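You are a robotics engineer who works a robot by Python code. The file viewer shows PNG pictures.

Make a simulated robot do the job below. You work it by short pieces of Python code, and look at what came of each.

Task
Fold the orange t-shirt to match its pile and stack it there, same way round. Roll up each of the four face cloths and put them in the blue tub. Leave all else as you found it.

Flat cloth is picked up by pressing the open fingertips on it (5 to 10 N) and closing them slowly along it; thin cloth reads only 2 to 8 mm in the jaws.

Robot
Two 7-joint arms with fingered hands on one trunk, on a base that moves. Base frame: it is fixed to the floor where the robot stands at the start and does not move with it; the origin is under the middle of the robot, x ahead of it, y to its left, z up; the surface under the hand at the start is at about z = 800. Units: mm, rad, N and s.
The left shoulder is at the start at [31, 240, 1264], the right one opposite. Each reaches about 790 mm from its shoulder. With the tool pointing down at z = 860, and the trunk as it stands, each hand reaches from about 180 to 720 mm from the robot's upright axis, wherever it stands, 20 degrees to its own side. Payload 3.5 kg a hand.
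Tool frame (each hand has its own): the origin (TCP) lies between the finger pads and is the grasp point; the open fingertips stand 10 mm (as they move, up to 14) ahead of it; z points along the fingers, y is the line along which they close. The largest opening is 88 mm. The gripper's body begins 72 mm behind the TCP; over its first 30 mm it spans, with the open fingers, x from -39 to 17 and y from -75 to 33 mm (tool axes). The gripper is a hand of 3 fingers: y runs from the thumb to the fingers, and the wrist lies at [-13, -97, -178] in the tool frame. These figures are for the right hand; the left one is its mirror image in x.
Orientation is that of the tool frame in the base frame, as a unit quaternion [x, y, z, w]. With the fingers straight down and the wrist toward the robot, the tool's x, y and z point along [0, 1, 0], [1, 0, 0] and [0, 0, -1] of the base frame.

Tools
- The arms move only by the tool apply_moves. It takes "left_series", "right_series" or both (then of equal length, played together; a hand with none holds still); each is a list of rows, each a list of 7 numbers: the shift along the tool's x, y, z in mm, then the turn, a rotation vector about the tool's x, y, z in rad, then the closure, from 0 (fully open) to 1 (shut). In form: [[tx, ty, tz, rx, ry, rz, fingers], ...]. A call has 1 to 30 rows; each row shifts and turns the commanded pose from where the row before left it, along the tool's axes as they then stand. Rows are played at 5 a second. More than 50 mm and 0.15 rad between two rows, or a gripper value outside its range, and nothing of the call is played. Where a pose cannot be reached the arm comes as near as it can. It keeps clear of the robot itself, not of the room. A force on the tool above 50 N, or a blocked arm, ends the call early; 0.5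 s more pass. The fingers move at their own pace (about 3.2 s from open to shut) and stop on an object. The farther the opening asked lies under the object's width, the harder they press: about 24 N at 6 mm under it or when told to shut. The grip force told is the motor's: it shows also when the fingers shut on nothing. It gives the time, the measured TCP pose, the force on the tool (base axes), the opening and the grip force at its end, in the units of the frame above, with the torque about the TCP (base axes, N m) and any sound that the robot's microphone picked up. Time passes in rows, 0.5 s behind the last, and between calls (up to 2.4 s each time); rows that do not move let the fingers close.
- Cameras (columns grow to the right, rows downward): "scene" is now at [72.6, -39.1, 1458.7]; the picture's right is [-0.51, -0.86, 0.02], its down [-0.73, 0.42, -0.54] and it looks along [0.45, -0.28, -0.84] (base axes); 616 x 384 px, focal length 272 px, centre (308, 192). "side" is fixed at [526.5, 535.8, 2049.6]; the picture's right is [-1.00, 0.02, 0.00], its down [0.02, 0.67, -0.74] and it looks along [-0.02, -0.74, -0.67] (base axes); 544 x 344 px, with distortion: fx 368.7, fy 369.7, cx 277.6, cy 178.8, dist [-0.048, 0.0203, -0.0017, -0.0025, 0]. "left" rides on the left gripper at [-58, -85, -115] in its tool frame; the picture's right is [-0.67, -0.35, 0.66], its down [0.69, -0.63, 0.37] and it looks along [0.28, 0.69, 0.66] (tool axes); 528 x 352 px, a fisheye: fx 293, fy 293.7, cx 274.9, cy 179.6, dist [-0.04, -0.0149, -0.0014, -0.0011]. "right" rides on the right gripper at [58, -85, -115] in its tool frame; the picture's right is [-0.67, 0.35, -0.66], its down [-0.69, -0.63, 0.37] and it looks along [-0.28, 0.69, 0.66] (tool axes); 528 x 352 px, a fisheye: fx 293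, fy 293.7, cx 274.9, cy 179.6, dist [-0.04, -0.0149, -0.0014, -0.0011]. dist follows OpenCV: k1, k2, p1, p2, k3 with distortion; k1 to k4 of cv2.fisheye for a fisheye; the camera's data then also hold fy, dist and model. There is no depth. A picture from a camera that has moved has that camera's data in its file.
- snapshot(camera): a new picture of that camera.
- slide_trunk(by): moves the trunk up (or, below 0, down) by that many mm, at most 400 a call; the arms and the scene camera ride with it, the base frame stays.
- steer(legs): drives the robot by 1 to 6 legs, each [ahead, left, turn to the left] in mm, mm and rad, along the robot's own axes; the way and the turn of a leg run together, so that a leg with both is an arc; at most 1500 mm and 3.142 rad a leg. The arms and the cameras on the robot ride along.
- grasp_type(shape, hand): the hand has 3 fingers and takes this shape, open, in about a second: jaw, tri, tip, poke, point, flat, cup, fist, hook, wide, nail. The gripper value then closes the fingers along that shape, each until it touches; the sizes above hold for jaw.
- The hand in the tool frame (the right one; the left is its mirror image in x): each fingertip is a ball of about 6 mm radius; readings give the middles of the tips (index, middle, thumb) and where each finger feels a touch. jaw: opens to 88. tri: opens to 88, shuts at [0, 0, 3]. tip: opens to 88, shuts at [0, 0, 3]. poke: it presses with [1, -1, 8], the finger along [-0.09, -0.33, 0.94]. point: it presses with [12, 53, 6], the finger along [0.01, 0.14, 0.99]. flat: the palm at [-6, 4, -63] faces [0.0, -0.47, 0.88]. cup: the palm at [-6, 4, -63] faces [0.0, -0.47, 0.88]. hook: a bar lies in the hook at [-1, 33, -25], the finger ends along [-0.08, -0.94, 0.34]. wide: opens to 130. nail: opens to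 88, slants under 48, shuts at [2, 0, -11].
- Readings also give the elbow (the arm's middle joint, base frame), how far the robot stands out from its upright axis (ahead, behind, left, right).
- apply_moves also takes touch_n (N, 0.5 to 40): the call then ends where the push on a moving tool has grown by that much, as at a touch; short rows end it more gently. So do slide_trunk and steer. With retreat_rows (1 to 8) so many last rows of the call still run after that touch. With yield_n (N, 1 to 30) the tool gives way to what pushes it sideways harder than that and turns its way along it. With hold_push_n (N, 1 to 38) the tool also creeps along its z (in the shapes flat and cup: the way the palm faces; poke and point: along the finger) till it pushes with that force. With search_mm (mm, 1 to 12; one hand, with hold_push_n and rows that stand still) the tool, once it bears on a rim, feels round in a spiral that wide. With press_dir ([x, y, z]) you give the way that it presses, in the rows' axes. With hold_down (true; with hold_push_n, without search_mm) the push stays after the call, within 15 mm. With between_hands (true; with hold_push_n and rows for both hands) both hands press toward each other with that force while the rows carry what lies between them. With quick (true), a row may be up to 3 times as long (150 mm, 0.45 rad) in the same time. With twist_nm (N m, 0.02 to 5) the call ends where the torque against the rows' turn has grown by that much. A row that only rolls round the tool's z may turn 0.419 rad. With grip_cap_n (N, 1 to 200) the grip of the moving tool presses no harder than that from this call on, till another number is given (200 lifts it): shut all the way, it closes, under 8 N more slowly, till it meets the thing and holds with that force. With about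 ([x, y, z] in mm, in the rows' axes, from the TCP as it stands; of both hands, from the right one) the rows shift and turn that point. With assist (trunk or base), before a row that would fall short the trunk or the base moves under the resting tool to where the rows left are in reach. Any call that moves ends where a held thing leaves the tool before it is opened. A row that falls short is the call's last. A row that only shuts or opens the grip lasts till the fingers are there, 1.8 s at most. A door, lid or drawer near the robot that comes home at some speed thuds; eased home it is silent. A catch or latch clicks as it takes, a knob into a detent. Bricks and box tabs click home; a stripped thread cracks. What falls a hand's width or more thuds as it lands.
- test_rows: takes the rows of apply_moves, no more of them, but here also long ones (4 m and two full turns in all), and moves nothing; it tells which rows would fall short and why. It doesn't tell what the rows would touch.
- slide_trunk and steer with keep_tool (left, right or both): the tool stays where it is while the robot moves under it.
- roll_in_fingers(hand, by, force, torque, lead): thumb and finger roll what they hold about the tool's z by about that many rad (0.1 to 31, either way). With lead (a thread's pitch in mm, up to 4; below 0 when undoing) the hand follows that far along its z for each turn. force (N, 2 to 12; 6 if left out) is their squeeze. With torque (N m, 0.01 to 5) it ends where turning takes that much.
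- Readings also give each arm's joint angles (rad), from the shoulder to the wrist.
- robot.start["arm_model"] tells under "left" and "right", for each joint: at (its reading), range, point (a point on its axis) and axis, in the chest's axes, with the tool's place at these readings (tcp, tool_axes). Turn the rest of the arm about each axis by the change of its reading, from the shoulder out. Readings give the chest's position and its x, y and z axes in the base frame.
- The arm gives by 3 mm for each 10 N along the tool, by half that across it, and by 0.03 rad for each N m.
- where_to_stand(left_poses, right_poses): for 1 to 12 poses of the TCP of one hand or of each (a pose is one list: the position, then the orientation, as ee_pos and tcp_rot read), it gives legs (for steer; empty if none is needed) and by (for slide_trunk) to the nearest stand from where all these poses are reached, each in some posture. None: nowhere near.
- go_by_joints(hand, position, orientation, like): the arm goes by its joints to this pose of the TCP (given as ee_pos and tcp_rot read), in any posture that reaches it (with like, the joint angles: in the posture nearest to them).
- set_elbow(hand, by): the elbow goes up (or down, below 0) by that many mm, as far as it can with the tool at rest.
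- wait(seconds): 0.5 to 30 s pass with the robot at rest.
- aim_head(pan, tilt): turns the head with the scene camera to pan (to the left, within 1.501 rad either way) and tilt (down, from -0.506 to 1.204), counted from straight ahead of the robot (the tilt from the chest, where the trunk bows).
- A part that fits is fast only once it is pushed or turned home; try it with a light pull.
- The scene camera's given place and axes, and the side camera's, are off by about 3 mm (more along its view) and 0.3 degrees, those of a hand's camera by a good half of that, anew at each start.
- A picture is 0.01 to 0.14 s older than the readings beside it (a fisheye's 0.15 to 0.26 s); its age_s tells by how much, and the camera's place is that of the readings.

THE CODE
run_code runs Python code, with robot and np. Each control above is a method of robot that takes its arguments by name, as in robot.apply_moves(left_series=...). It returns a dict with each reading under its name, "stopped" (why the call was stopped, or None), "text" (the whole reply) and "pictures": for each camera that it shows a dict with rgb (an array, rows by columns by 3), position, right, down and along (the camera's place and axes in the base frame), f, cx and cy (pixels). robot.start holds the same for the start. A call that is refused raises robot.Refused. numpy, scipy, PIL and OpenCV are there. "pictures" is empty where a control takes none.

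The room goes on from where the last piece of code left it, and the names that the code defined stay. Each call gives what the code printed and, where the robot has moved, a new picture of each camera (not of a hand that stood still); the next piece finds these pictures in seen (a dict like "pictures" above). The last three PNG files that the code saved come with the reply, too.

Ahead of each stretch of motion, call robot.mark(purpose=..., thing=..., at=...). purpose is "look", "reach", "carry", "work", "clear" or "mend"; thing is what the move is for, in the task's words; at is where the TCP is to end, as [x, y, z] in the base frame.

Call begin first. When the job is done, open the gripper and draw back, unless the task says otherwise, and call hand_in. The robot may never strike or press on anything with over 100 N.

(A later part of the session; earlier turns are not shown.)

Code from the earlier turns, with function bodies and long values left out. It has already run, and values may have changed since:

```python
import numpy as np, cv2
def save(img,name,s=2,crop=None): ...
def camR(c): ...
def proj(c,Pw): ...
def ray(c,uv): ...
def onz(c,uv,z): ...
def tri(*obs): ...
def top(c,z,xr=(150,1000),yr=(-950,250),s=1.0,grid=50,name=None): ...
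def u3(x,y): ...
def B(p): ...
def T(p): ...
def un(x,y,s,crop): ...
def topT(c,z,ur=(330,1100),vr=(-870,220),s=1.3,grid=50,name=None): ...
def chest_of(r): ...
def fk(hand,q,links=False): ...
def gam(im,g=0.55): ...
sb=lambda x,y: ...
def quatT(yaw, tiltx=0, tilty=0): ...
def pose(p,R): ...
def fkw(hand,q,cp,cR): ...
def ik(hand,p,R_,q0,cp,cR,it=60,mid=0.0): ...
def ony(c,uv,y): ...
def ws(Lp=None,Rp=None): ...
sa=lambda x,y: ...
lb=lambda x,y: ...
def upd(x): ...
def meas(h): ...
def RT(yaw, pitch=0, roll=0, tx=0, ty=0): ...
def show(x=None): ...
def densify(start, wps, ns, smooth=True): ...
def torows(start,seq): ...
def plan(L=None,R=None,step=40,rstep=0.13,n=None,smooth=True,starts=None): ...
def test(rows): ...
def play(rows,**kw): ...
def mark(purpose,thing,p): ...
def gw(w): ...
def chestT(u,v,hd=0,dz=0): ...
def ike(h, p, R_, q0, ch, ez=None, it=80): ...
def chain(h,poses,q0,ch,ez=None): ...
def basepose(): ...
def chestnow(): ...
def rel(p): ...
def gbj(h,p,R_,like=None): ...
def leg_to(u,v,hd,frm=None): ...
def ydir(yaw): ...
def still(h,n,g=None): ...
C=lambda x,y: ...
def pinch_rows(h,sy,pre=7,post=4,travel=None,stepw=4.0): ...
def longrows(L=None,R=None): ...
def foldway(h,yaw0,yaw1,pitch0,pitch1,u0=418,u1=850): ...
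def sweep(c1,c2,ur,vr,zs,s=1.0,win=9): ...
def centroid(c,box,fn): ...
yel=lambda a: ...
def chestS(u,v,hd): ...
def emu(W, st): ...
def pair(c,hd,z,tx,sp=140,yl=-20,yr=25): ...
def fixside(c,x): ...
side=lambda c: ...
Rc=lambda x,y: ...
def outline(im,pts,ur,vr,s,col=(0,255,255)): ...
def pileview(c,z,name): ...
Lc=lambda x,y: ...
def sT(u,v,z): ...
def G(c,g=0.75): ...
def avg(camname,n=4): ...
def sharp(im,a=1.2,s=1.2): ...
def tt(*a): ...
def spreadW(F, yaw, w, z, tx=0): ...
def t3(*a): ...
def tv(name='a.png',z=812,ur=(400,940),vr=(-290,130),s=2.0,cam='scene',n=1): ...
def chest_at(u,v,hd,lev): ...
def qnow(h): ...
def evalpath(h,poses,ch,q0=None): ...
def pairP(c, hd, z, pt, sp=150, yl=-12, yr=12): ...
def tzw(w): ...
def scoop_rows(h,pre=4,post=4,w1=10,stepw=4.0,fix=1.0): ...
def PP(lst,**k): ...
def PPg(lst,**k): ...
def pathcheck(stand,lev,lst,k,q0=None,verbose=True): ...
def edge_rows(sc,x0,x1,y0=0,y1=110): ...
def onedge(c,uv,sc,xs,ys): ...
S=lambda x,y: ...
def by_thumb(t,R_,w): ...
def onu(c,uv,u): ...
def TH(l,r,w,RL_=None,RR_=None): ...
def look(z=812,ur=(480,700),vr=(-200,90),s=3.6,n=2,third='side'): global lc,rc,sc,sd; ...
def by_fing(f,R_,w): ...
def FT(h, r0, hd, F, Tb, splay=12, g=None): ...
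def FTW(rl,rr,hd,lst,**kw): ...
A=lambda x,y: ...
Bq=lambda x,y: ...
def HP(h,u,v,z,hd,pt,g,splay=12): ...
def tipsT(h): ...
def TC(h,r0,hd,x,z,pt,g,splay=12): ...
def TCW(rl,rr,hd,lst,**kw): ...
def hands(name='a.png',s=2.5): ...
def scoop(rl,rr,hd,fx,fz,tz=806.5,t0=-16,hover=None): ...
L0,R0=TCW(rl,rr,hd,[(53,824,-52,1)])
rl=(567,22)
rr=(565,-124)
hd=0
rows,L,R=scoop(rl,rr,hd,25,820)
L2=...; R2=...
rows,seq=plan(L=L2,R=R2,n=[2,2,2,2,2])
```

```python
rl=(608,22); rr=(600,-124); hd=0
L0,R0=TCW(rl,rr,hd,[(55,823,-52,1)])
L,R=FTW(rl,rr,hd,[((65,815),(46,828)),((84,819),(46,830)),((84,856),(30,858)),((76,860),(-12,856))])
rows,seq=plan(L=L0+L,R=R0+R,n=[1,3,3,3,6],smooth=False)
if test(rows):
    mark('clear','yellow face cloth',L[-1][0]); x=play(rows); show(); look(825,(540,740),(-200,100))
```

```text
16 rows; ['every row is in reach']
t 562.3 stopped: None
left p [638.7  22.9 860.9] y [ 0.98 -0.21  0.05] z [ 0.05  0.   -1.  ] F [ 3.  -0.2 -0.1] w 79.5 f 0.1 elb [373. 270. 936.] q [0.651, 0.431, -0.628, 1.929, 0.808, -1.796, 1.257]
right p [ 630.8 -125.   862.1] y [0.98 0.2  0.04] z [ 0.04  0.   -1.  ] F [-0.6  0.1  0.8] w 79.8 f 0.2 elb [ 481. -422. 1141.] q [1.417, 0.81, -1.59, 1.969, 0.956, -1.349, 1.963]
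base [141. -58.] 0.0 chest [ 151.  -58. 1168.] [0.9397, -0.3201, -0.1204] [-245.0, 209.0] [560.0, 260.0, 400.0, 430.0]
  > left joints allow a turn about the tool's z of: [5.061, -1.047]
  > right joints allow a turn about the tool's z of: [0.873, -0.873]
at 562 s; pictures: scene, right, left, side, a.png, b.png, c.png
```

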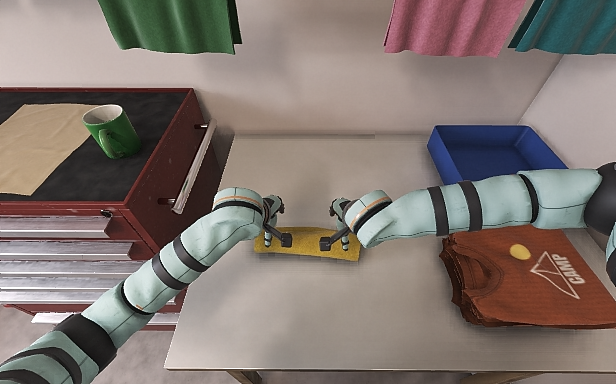

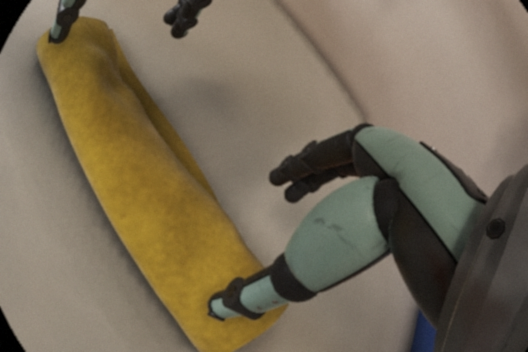

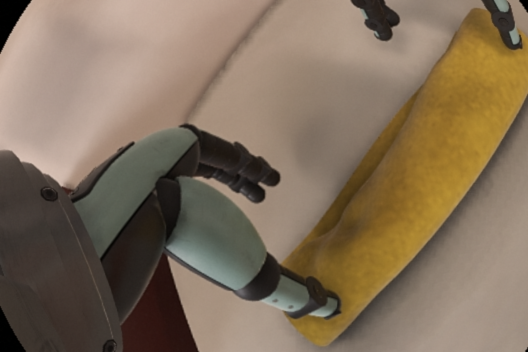

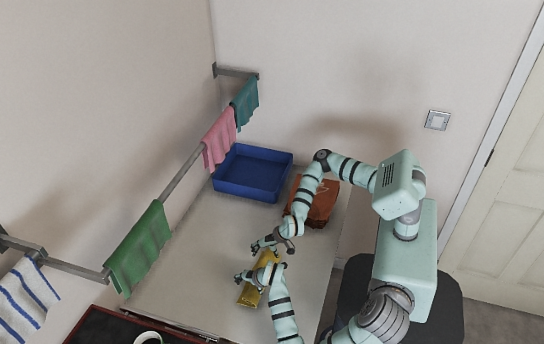

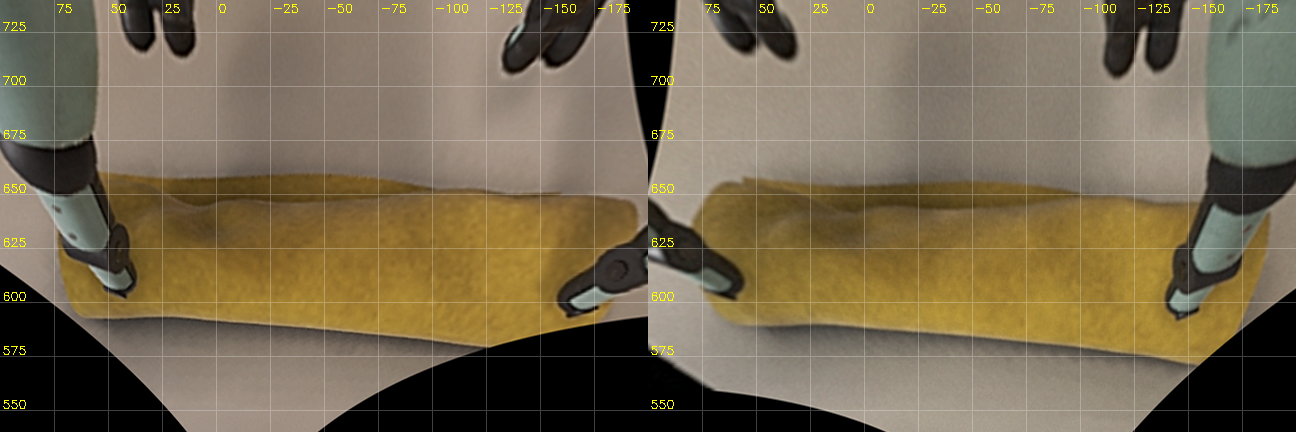

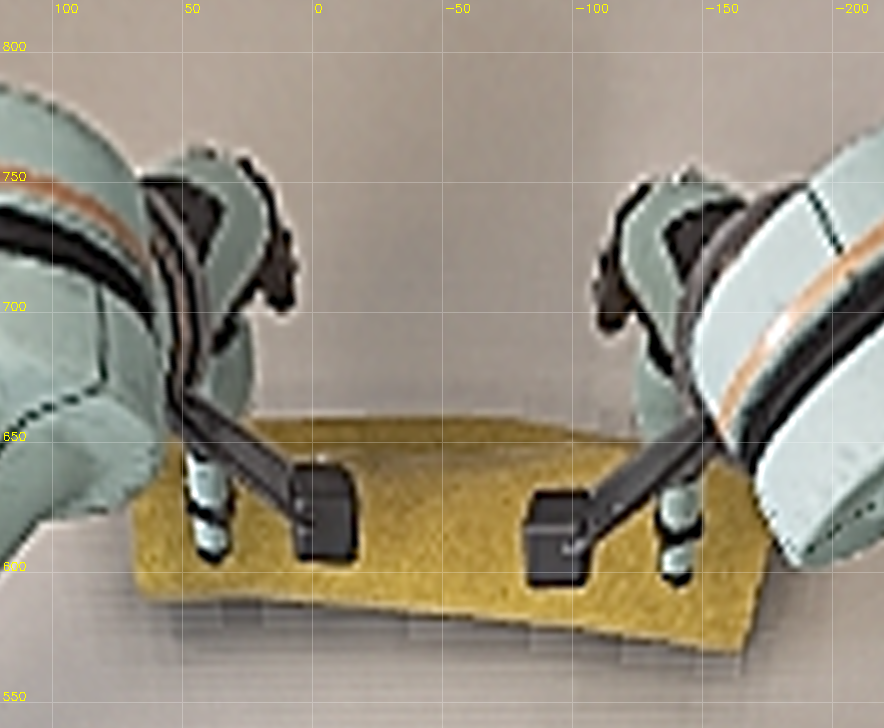

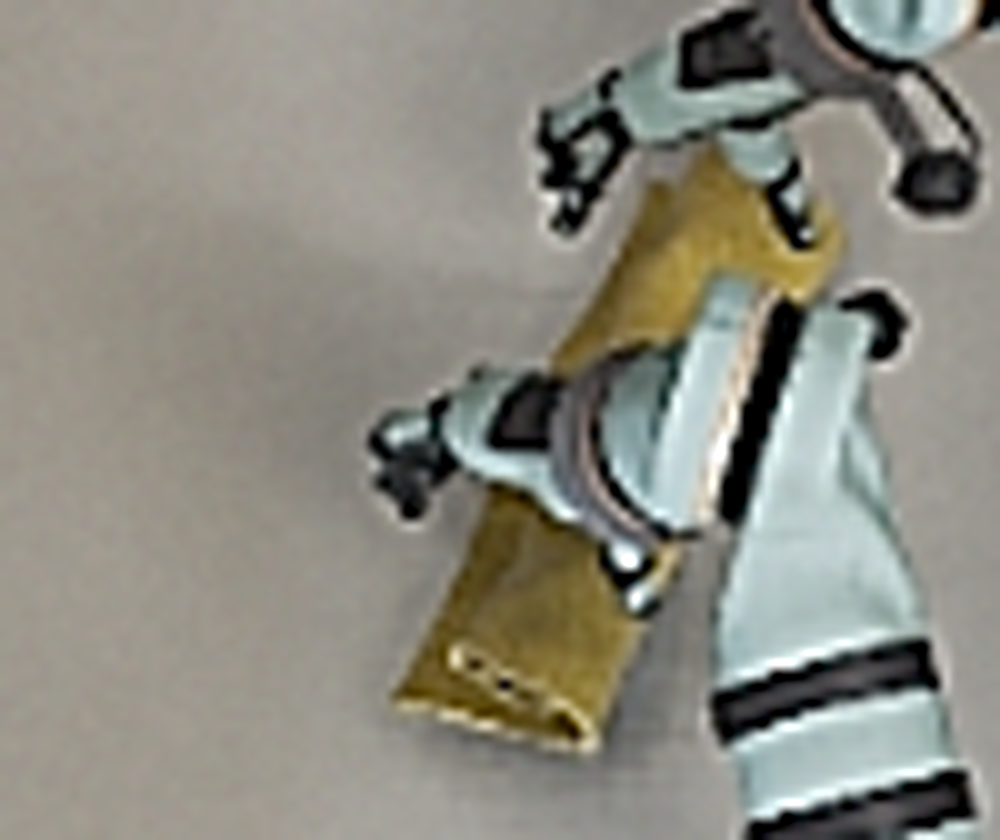

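```python
rl=(591,22); rr=(576,-124); hd=-3
L0,R0=FTW(rl,rr,hd,[((52,858),(-16,846))])
r0_,_=plan(L=L0,R=R0,n=[3]); 
def scoopW(rl,rr,hd,fx,fz,tz=806.5,t0=-16,pre=[]):
    w=list(pre)+[((fx+2,fz+14),(t0,tz+10)),((fx,fz+1),(t0,tz)),((fx,fz),((t0+fx-23)/2,tz)),((fx,fz-.3),(fx-23,tz+.3)),((fx-2,fz-.5),(fx-20,tz+1),1.0)]
    L,R=FTW(rl,rr,hd,w); k=max(1,int(np.ceil((fx-23-t0)/2/5.5)))
    rows,seq=plan(L=L,R=R,n=[3]*len(pre)+[3,2,k,k,1],smooth=False)
    for h in rows: rows[h]+=[[0,0,0,0,0,0,1.0]]*3
    return rows,L,R
rows,L,R=scoopW(rl,rr,hd,35,819,pre=[((50,858),(-16,846))])
if test(rows):
    mark('work','yellow face cloth',L[-1][0]); x=play(rows,grip_cap_n=16); show()
    L2,R2=TCW(rl,rr,hd,[(25,829,20,1),(28,841,16,1)])
    rows,seq=plan(L=L2,R=R2,n=[2,2]); x=play(rows); show(); look(825,(540,740),(-200,100)); hands(s=2.2)
```

```text
18 rows; ['every row is in reach']
t 566.3 stopped: None
left p [612.7  19.8 817.9] y [ 0.82 -0.25  0.51] z [ 0.52 -0.03 -0.85] F [ 2.7 -0.9  6.2] w 11.6 f 16.4 elb [295. 309. 911.] q [0.394, 0.538, -0.894, 1.991, -0.152, -1.194, 1.358]
right p [ 597.4 -123.9  816.1] y [0.84 0.17 0.51] z [ 0.52 -0.03 -0.85] F [-4.   1.1  5.9] w 10.1 f 16.5 elb [ 459. -404. 1045.] q [1.138, 0.649, -1.754, 2.009, 0.316, -1.878, 2.452]
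base [141. -58.] 0.0 chest [ 149.  -59. 1169.] [0.94, -0.3202, -0.118] [-245.0, 209.0] [500.0, 260.0, 440.0, 420.0]
  > left_mean force: [0.64, -1.65, 6.21]
  > right_mean force: [-3.58, 2.37, 5.48]
  > left joints allow a turn about the tool's z of: [3.491, -1.047]
  > right joints allow a turn about the tool's z of: [1.396, -3.84]
t 567.7 stopped: None
left p [620.1  21.4 838.5] y [ 0.93 -0.26  0.27] z [ 0.27 -0.01 -0.96] F [ 0.3 -2.  -0.1] w 5.2 f 7.4 elb [332. 297. 922.] q [0.51, 0.508, -0.759, 2.032, 0.414, -1.489, 1.218]
right p [ 604.8 -125.9  840.2] y [0.95 0.16 0.27] z [ 0.28 -0.01 -0.96] F [-3.1  1.6  1.7] w 8.7 f 16.2 elb [ 474. -417. 1097.] q [1.288, 0.747, -1.667, 2.082, 0.642, -1.667, 2.304]
base [141. -58.] 0.0 chest [ 151.  -58. 1168.] [0.9397, -0.3201, -0.1203] [-245.0, 209.0] [520.0, 260.0, 430.0, 430.0]
  > left joints allow a turn about the tool's z of: [5.934, -1.047]
  > right joints allow a turn about the tool's z of: [1.396, -3.84]
at 568 s; pictures: scene, right, left, side, b.png, c.png, a.png
```

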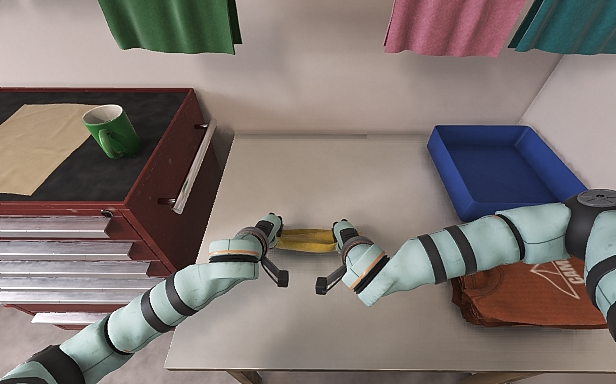

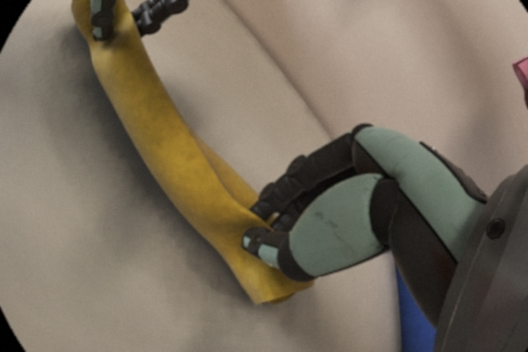

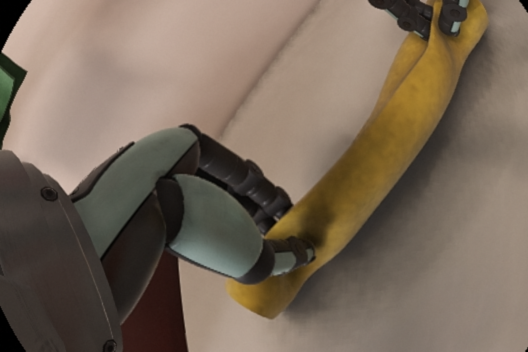

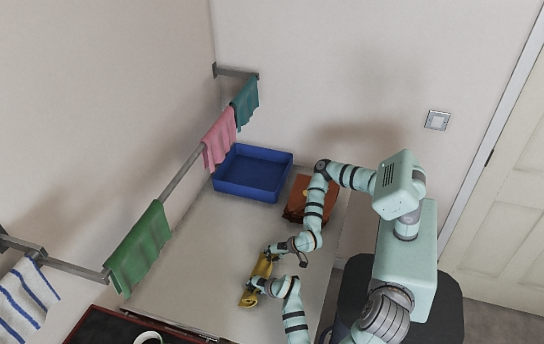

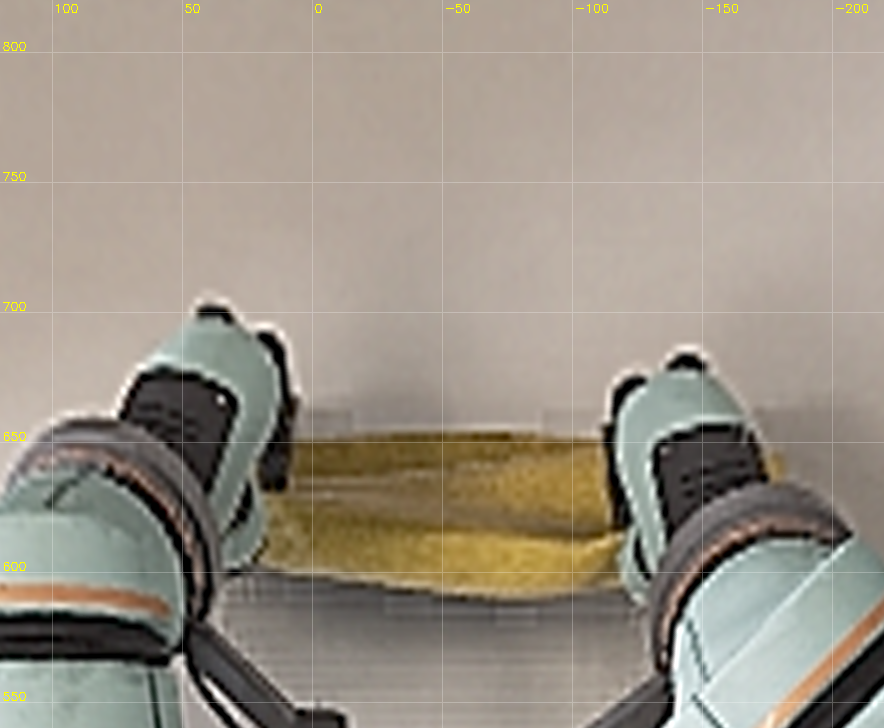

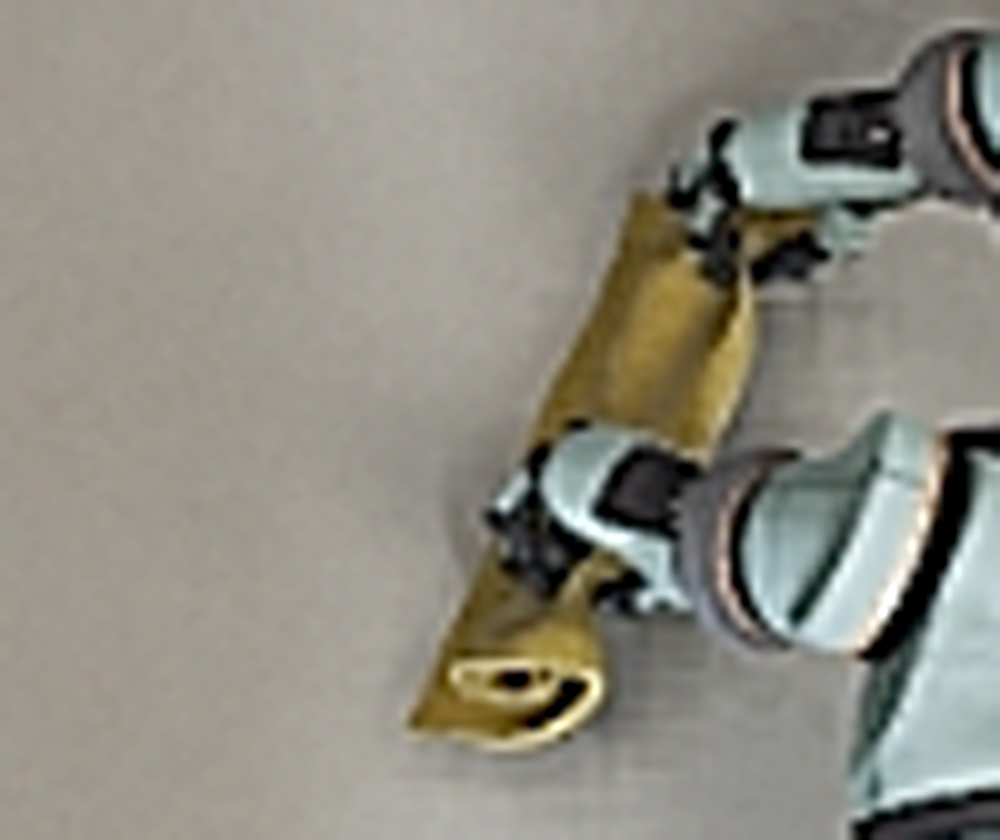

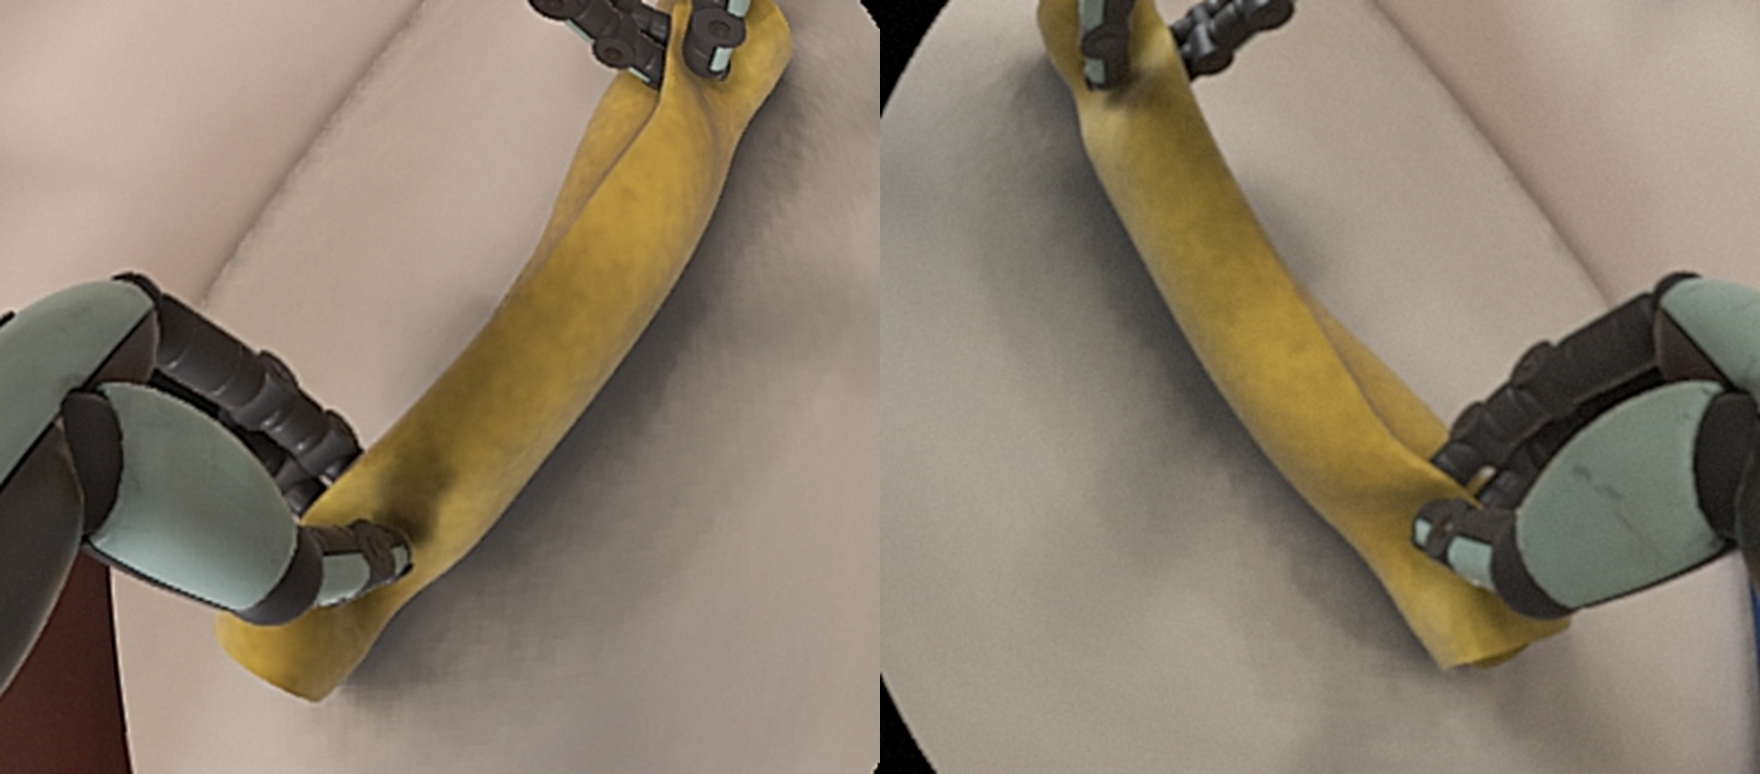

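```python
L2=[HP('left',u,21,z,-2,pt,1) for u,z,pt in [(626,846,6),(634,849,-8),(642,845,-26),(648,836,-42),(650,825,-53)]]
R2=[HP('right',u,-126,z,-2,pt,1) for u,z,pt in [(616,852,8),(632,856,-5),(648,851,-24),(659,839,-41),(662,825,-53)]]
rows,seq=plan(L=L2,R=R2,n=[2,2,2,2,2])
if test(rows):
    mark('work','yellow face cloth',L2[-1][0]); x=play(rows); show(); look(825,(560,740),(-200,100)); hands(s=2.2)
```

```text
12 rows; ['every row is in reach']
t 570.6 stopped: None
left p [650.5  21.  826.4] y [ 0.58 -0.23 -0.78] z [-0.8   0.02 -0.6 ] F [-1.7 -4.2  3.8] w 3.5 f 12.1 elb [ 472.  165. 1032.] q [1.147, 0.19, -0.511, 0.726, 1.689, -2.225, 1.107]
right p [ 662.7 -125.4  825.2] y [ 0.59  0.19 -0.78] z [-0.8   0.03 -0.6 ] F [-0.5  1.4  2.3] w 5.5 f 15.9 elb [ 502. -284. 1099.] q [1.426, 0.326, -1.468, 0.616, 2.391, -1.705, 0.913]
base [141. -58.] 0.0 chest [ 152.  -58. 1168.] [0.9396, -0.3201, -0.1212] [-245.0, 209.0] [670.0, 260.0, 300.0, 310.0]
  > left joints allow a turn about the tool's z of: [0.524, -0.698]
  > right joints allow a turn about the tool's z of: [0.349, -0.349]
at 571 s; pictures: scene, right, left, side, b.png, c.png, a.png
```

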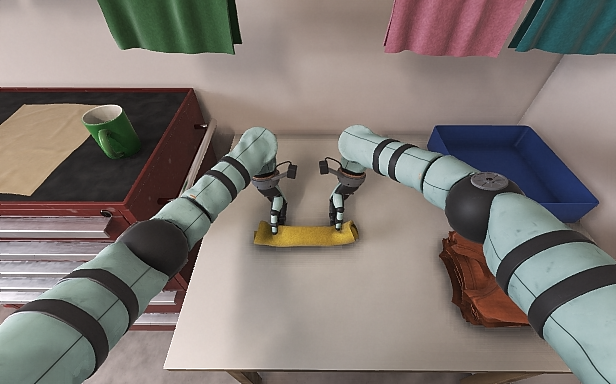

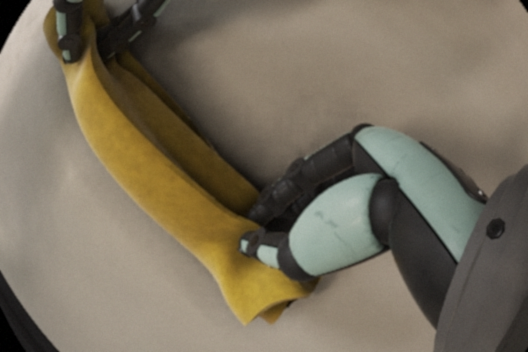

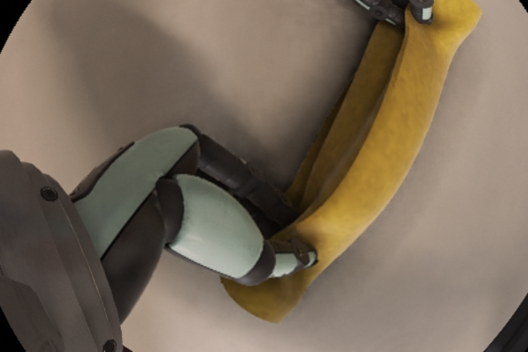

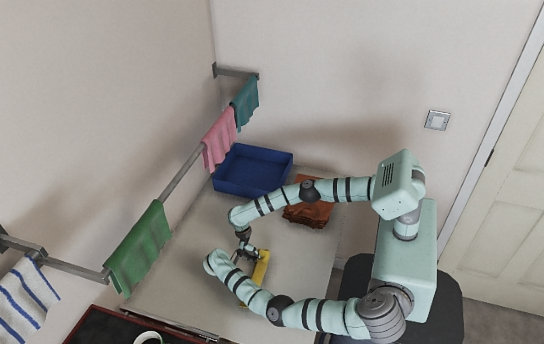

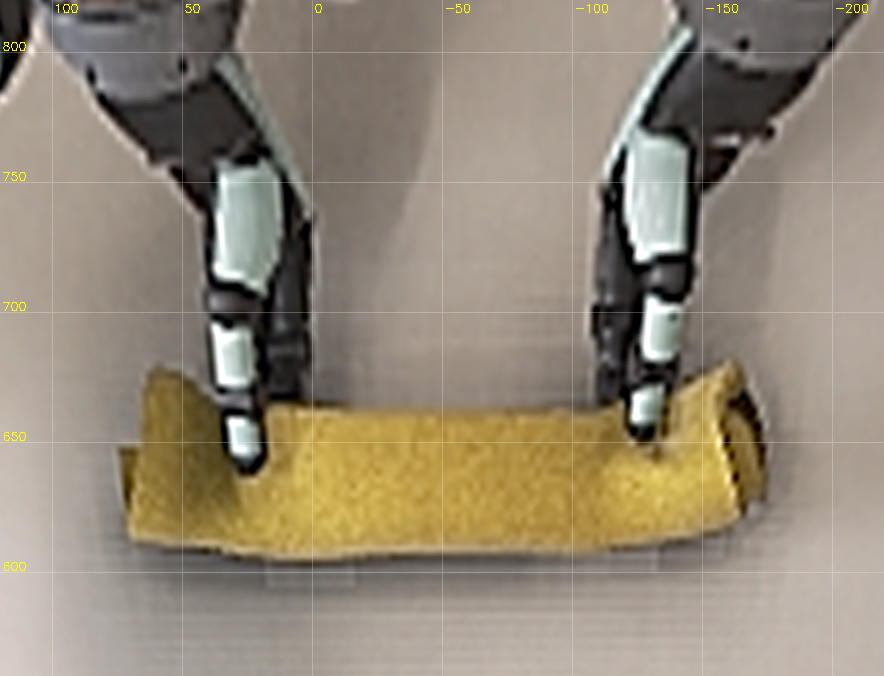

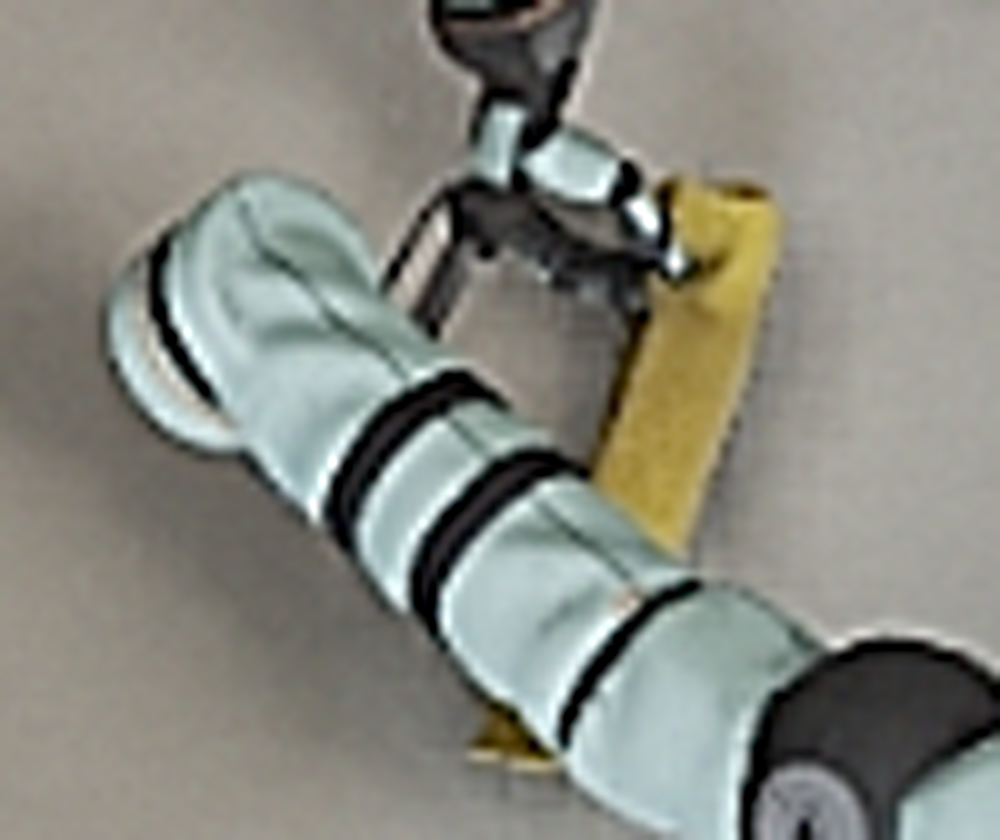

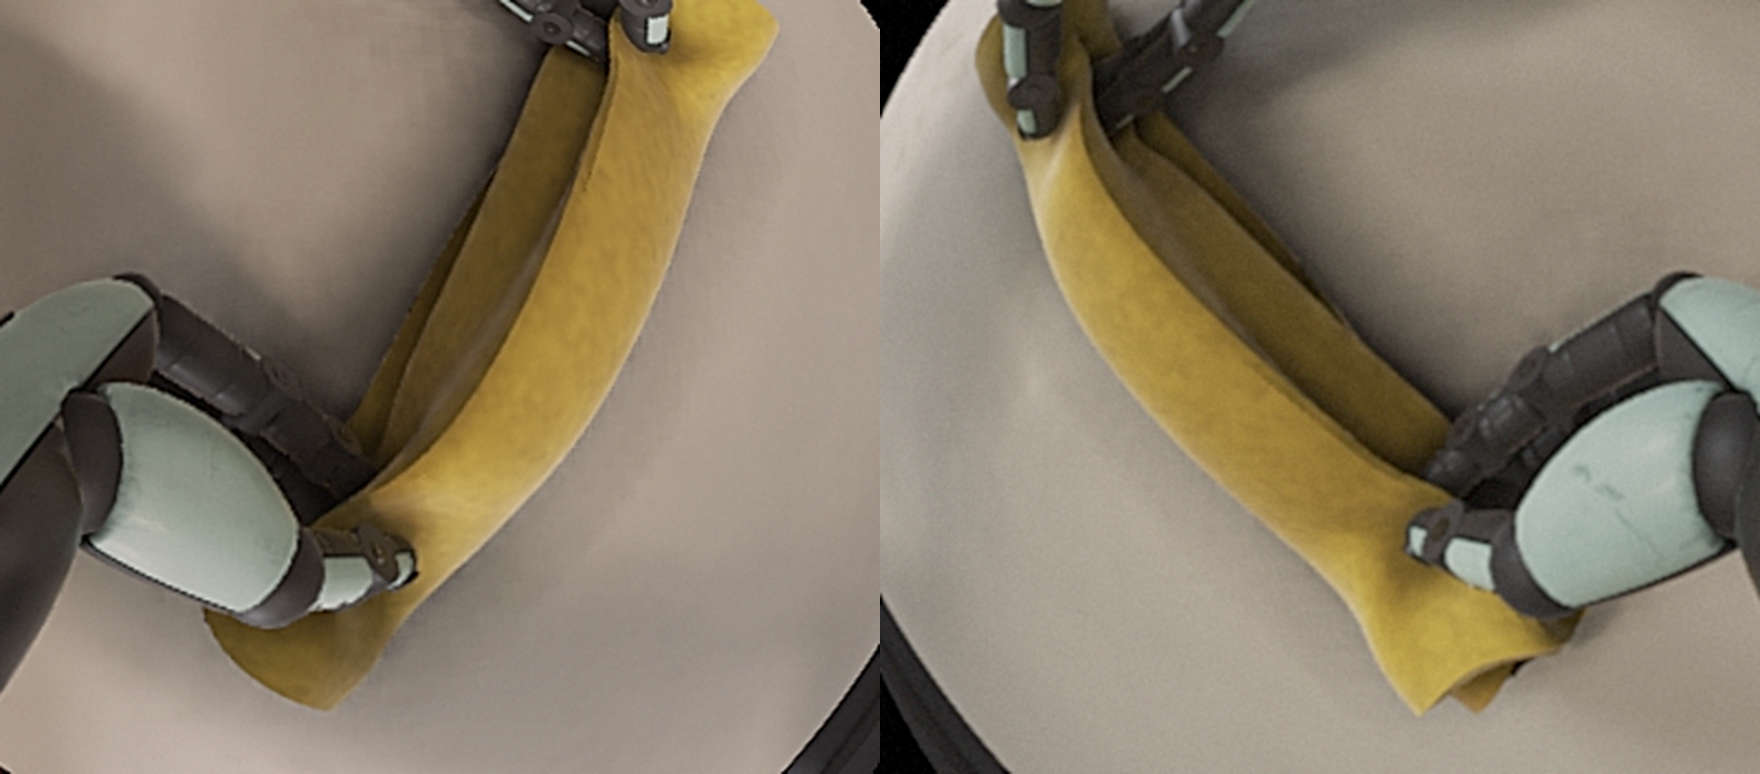

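```python
L2=[HP('left',u,21,z,-1,pt,1) for u,z,pt in [(645,842,-42),(644,856,-28),(662,853,-34),(676,841,-42),(680,827,-46)]]
R2=[HP('right',u,-126,z,-1,pt,1) for u,z,pt in [(654,844,-42),(648,860,-28),(666,856,-34),(682,843,-42),(687,827,-46)]]
rows,seq=plan(L=L2,R=R2,n=[2,2,2,2,2])
if test(rows):
    mark('work','yellow face cloth',L2[-1][0]); x=play(rows); show(); look(825,(560,740),(-200,100)); hands(s=2.2)
```

```text
10 rows; ['every row is in reach']
t 573.9 stopped: None
left p [680.2  20.8 826.3] y [ 0.68 -0.22 -0.7 ] z [-0.71  0.02 -0.7 ] F [-0.6 -2.9  2.6] w 0.0 f 7.4 elb [ 476.  164. 1040.] q [1.171, 0.194, -0.513, 0.712, 1.536, -2.056, 0.988]
right p [ 686.8 -127.4  826.4] y [ 0.69  0.19 -0.7 ] z [-0.72  0.02 -0.7 ] F [-2.1  2.3  0.2] w 3.5 f 16.0 elb [ 504. -291. 1107.] q [1.445, 0.356, -1.482, 0.667, 2.279, -1.569, 0.869]
base [141. -58.] 0.0 chest [ 152.  -59. 1169.] [0.9397, -0.32, -0.121] [-245.0, 209.0] [670.0, 260.0, 300.0, 310.0]
  > left joints allow a turn about the tool's z of: [0.524, -0.698]
  > right joints allow a turn about the tool's z of: [0.524, -0.349]
at 574 s; pictures: scene, right, left, side, b.png, c.png, a.png
```

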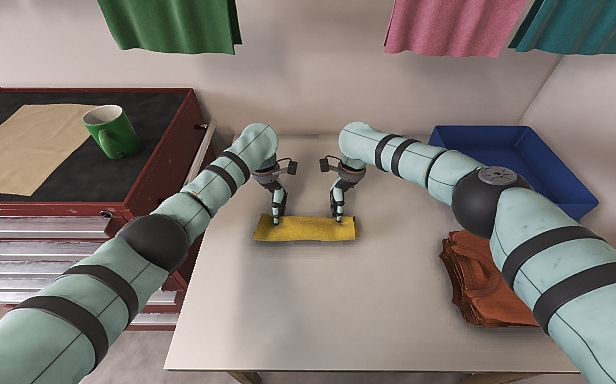

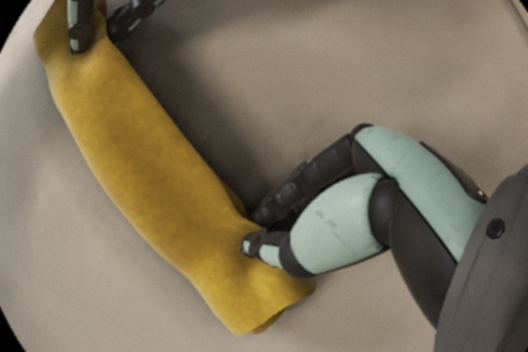

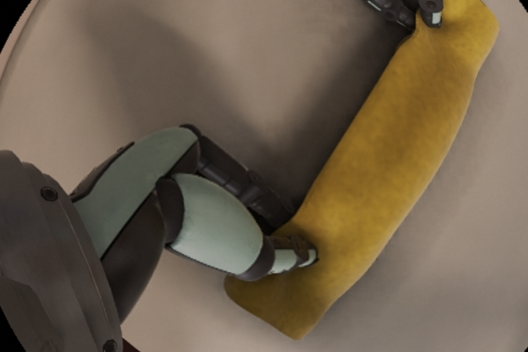

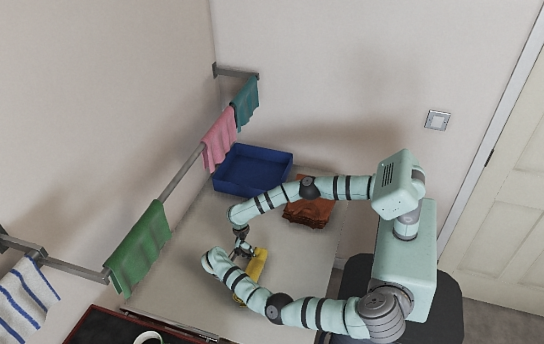

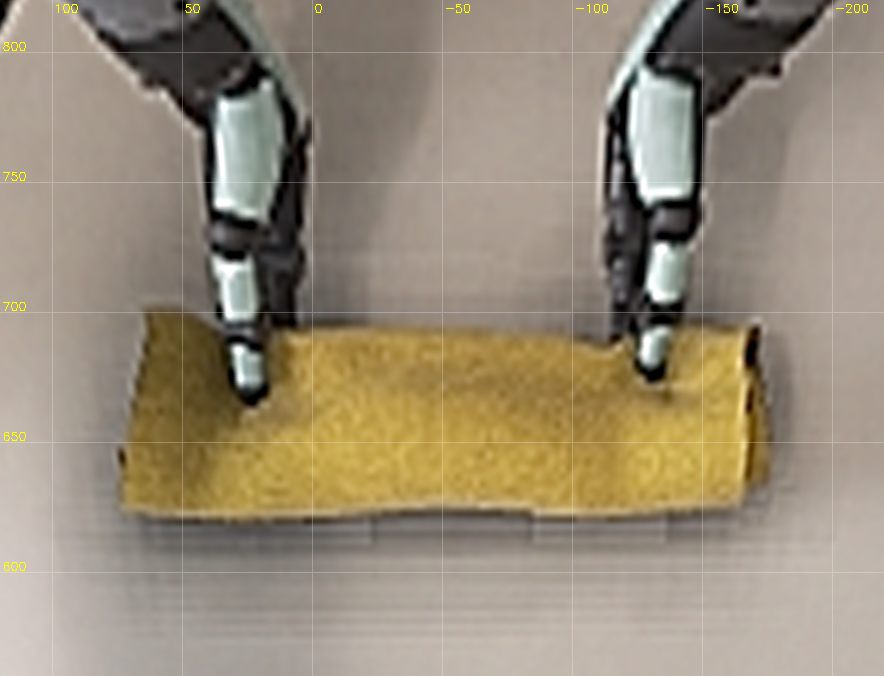

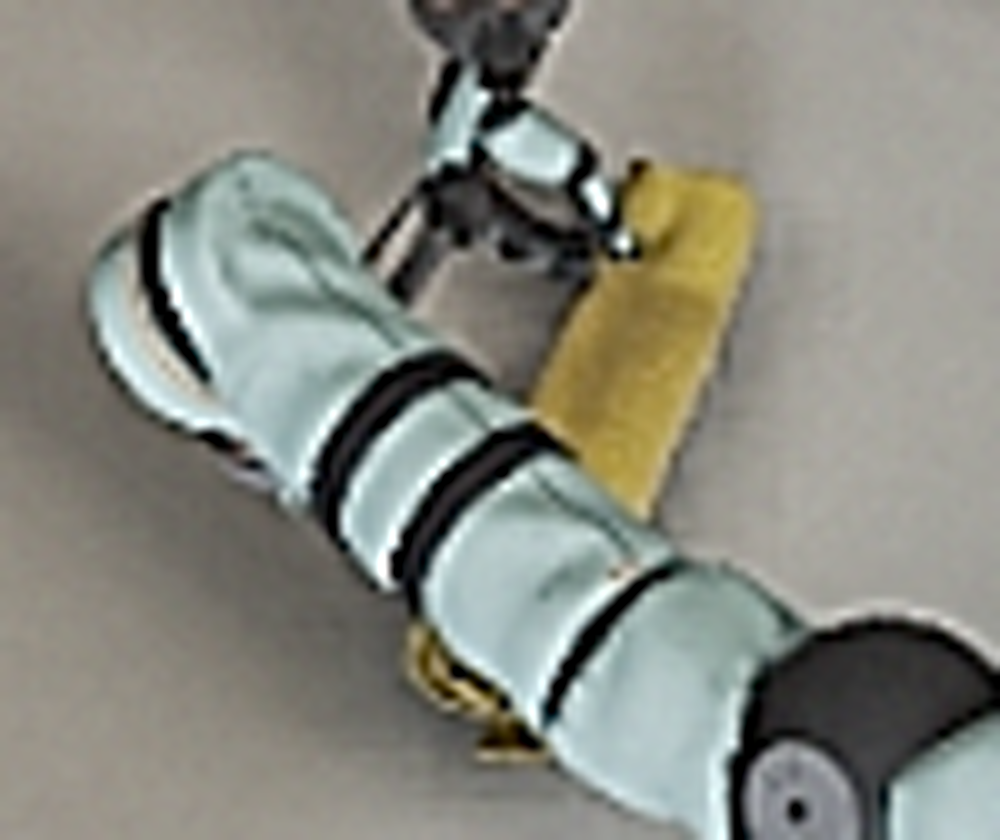

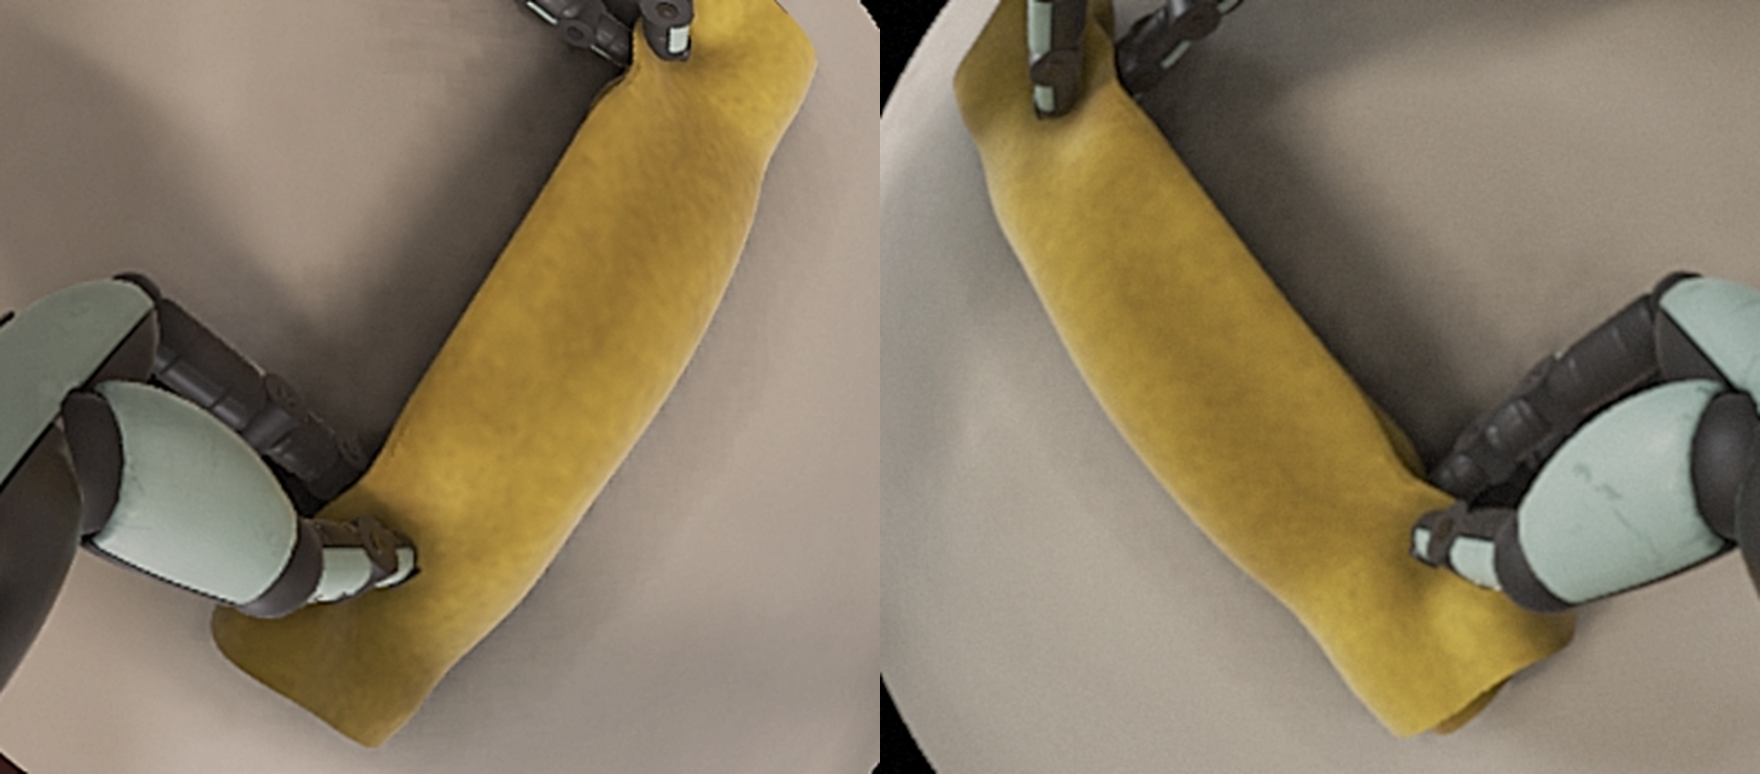

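```python
rl=(620,21); rr=(624,-127); hd=-1
L0,R0=TCW(rl,rr,hd,[(54,825,-46,1)])
L,R=FTW(rl,rr,hd,[((67,815),(46,828)),((90,815),(46,827)),((98,832),(44,842)),((90,862),(6,860))])
rows,seq=plan(L=L0+L,R=R0+R,n=[1,3,4,2,6],smooth=False)
if test(rows):
    mark('clear','yellow face cloth',L[-1][0]); x=play(rows); show(); look(825,(560,740),(-200,100)); hands(s=2.2)
```

```text
16 rows; ['every row is in reach']
t 578.2 stopped: None
left p [666.6  20.8 864.1] y [ 0.98 -0.22  0.02] z [ 0.02 -0.   -1.  ] F [ 1.7 -1.5 -0.1] w 73.4 f 0.0 elb [394. 265. 953.] q [0.735, 0.435, -0.625, 1.806, 0.866, -1.737, 1.204]
right p [ 672.2 -128.2  864.2] y [0.98 0.19 0.02] z [ 0.02 -0.   -1.  ] F [-1.3  0.7 -0.1] w 76.6 f 0.0 elb [ 491. -404. 1169.] q [1.532, 0.78, -1.691, 1.799, 1.019, -1.152, 1.868]
base [141. -58.] 0.0 chest [ 151.  -58. 1169.] [0.9398, -0.3201, -0.1201] [-245.0, 209.0] [590.0, 260.0, 390.0, 420.0]
  > left joints allow a turn about the tool's z of: [2.793, -1.222]
  > right joints allow a turn about the tool's z of: [1.047, -0.698]
at 578 s; pictures: scene, right, left, side, b.png, c.png, a.png
```

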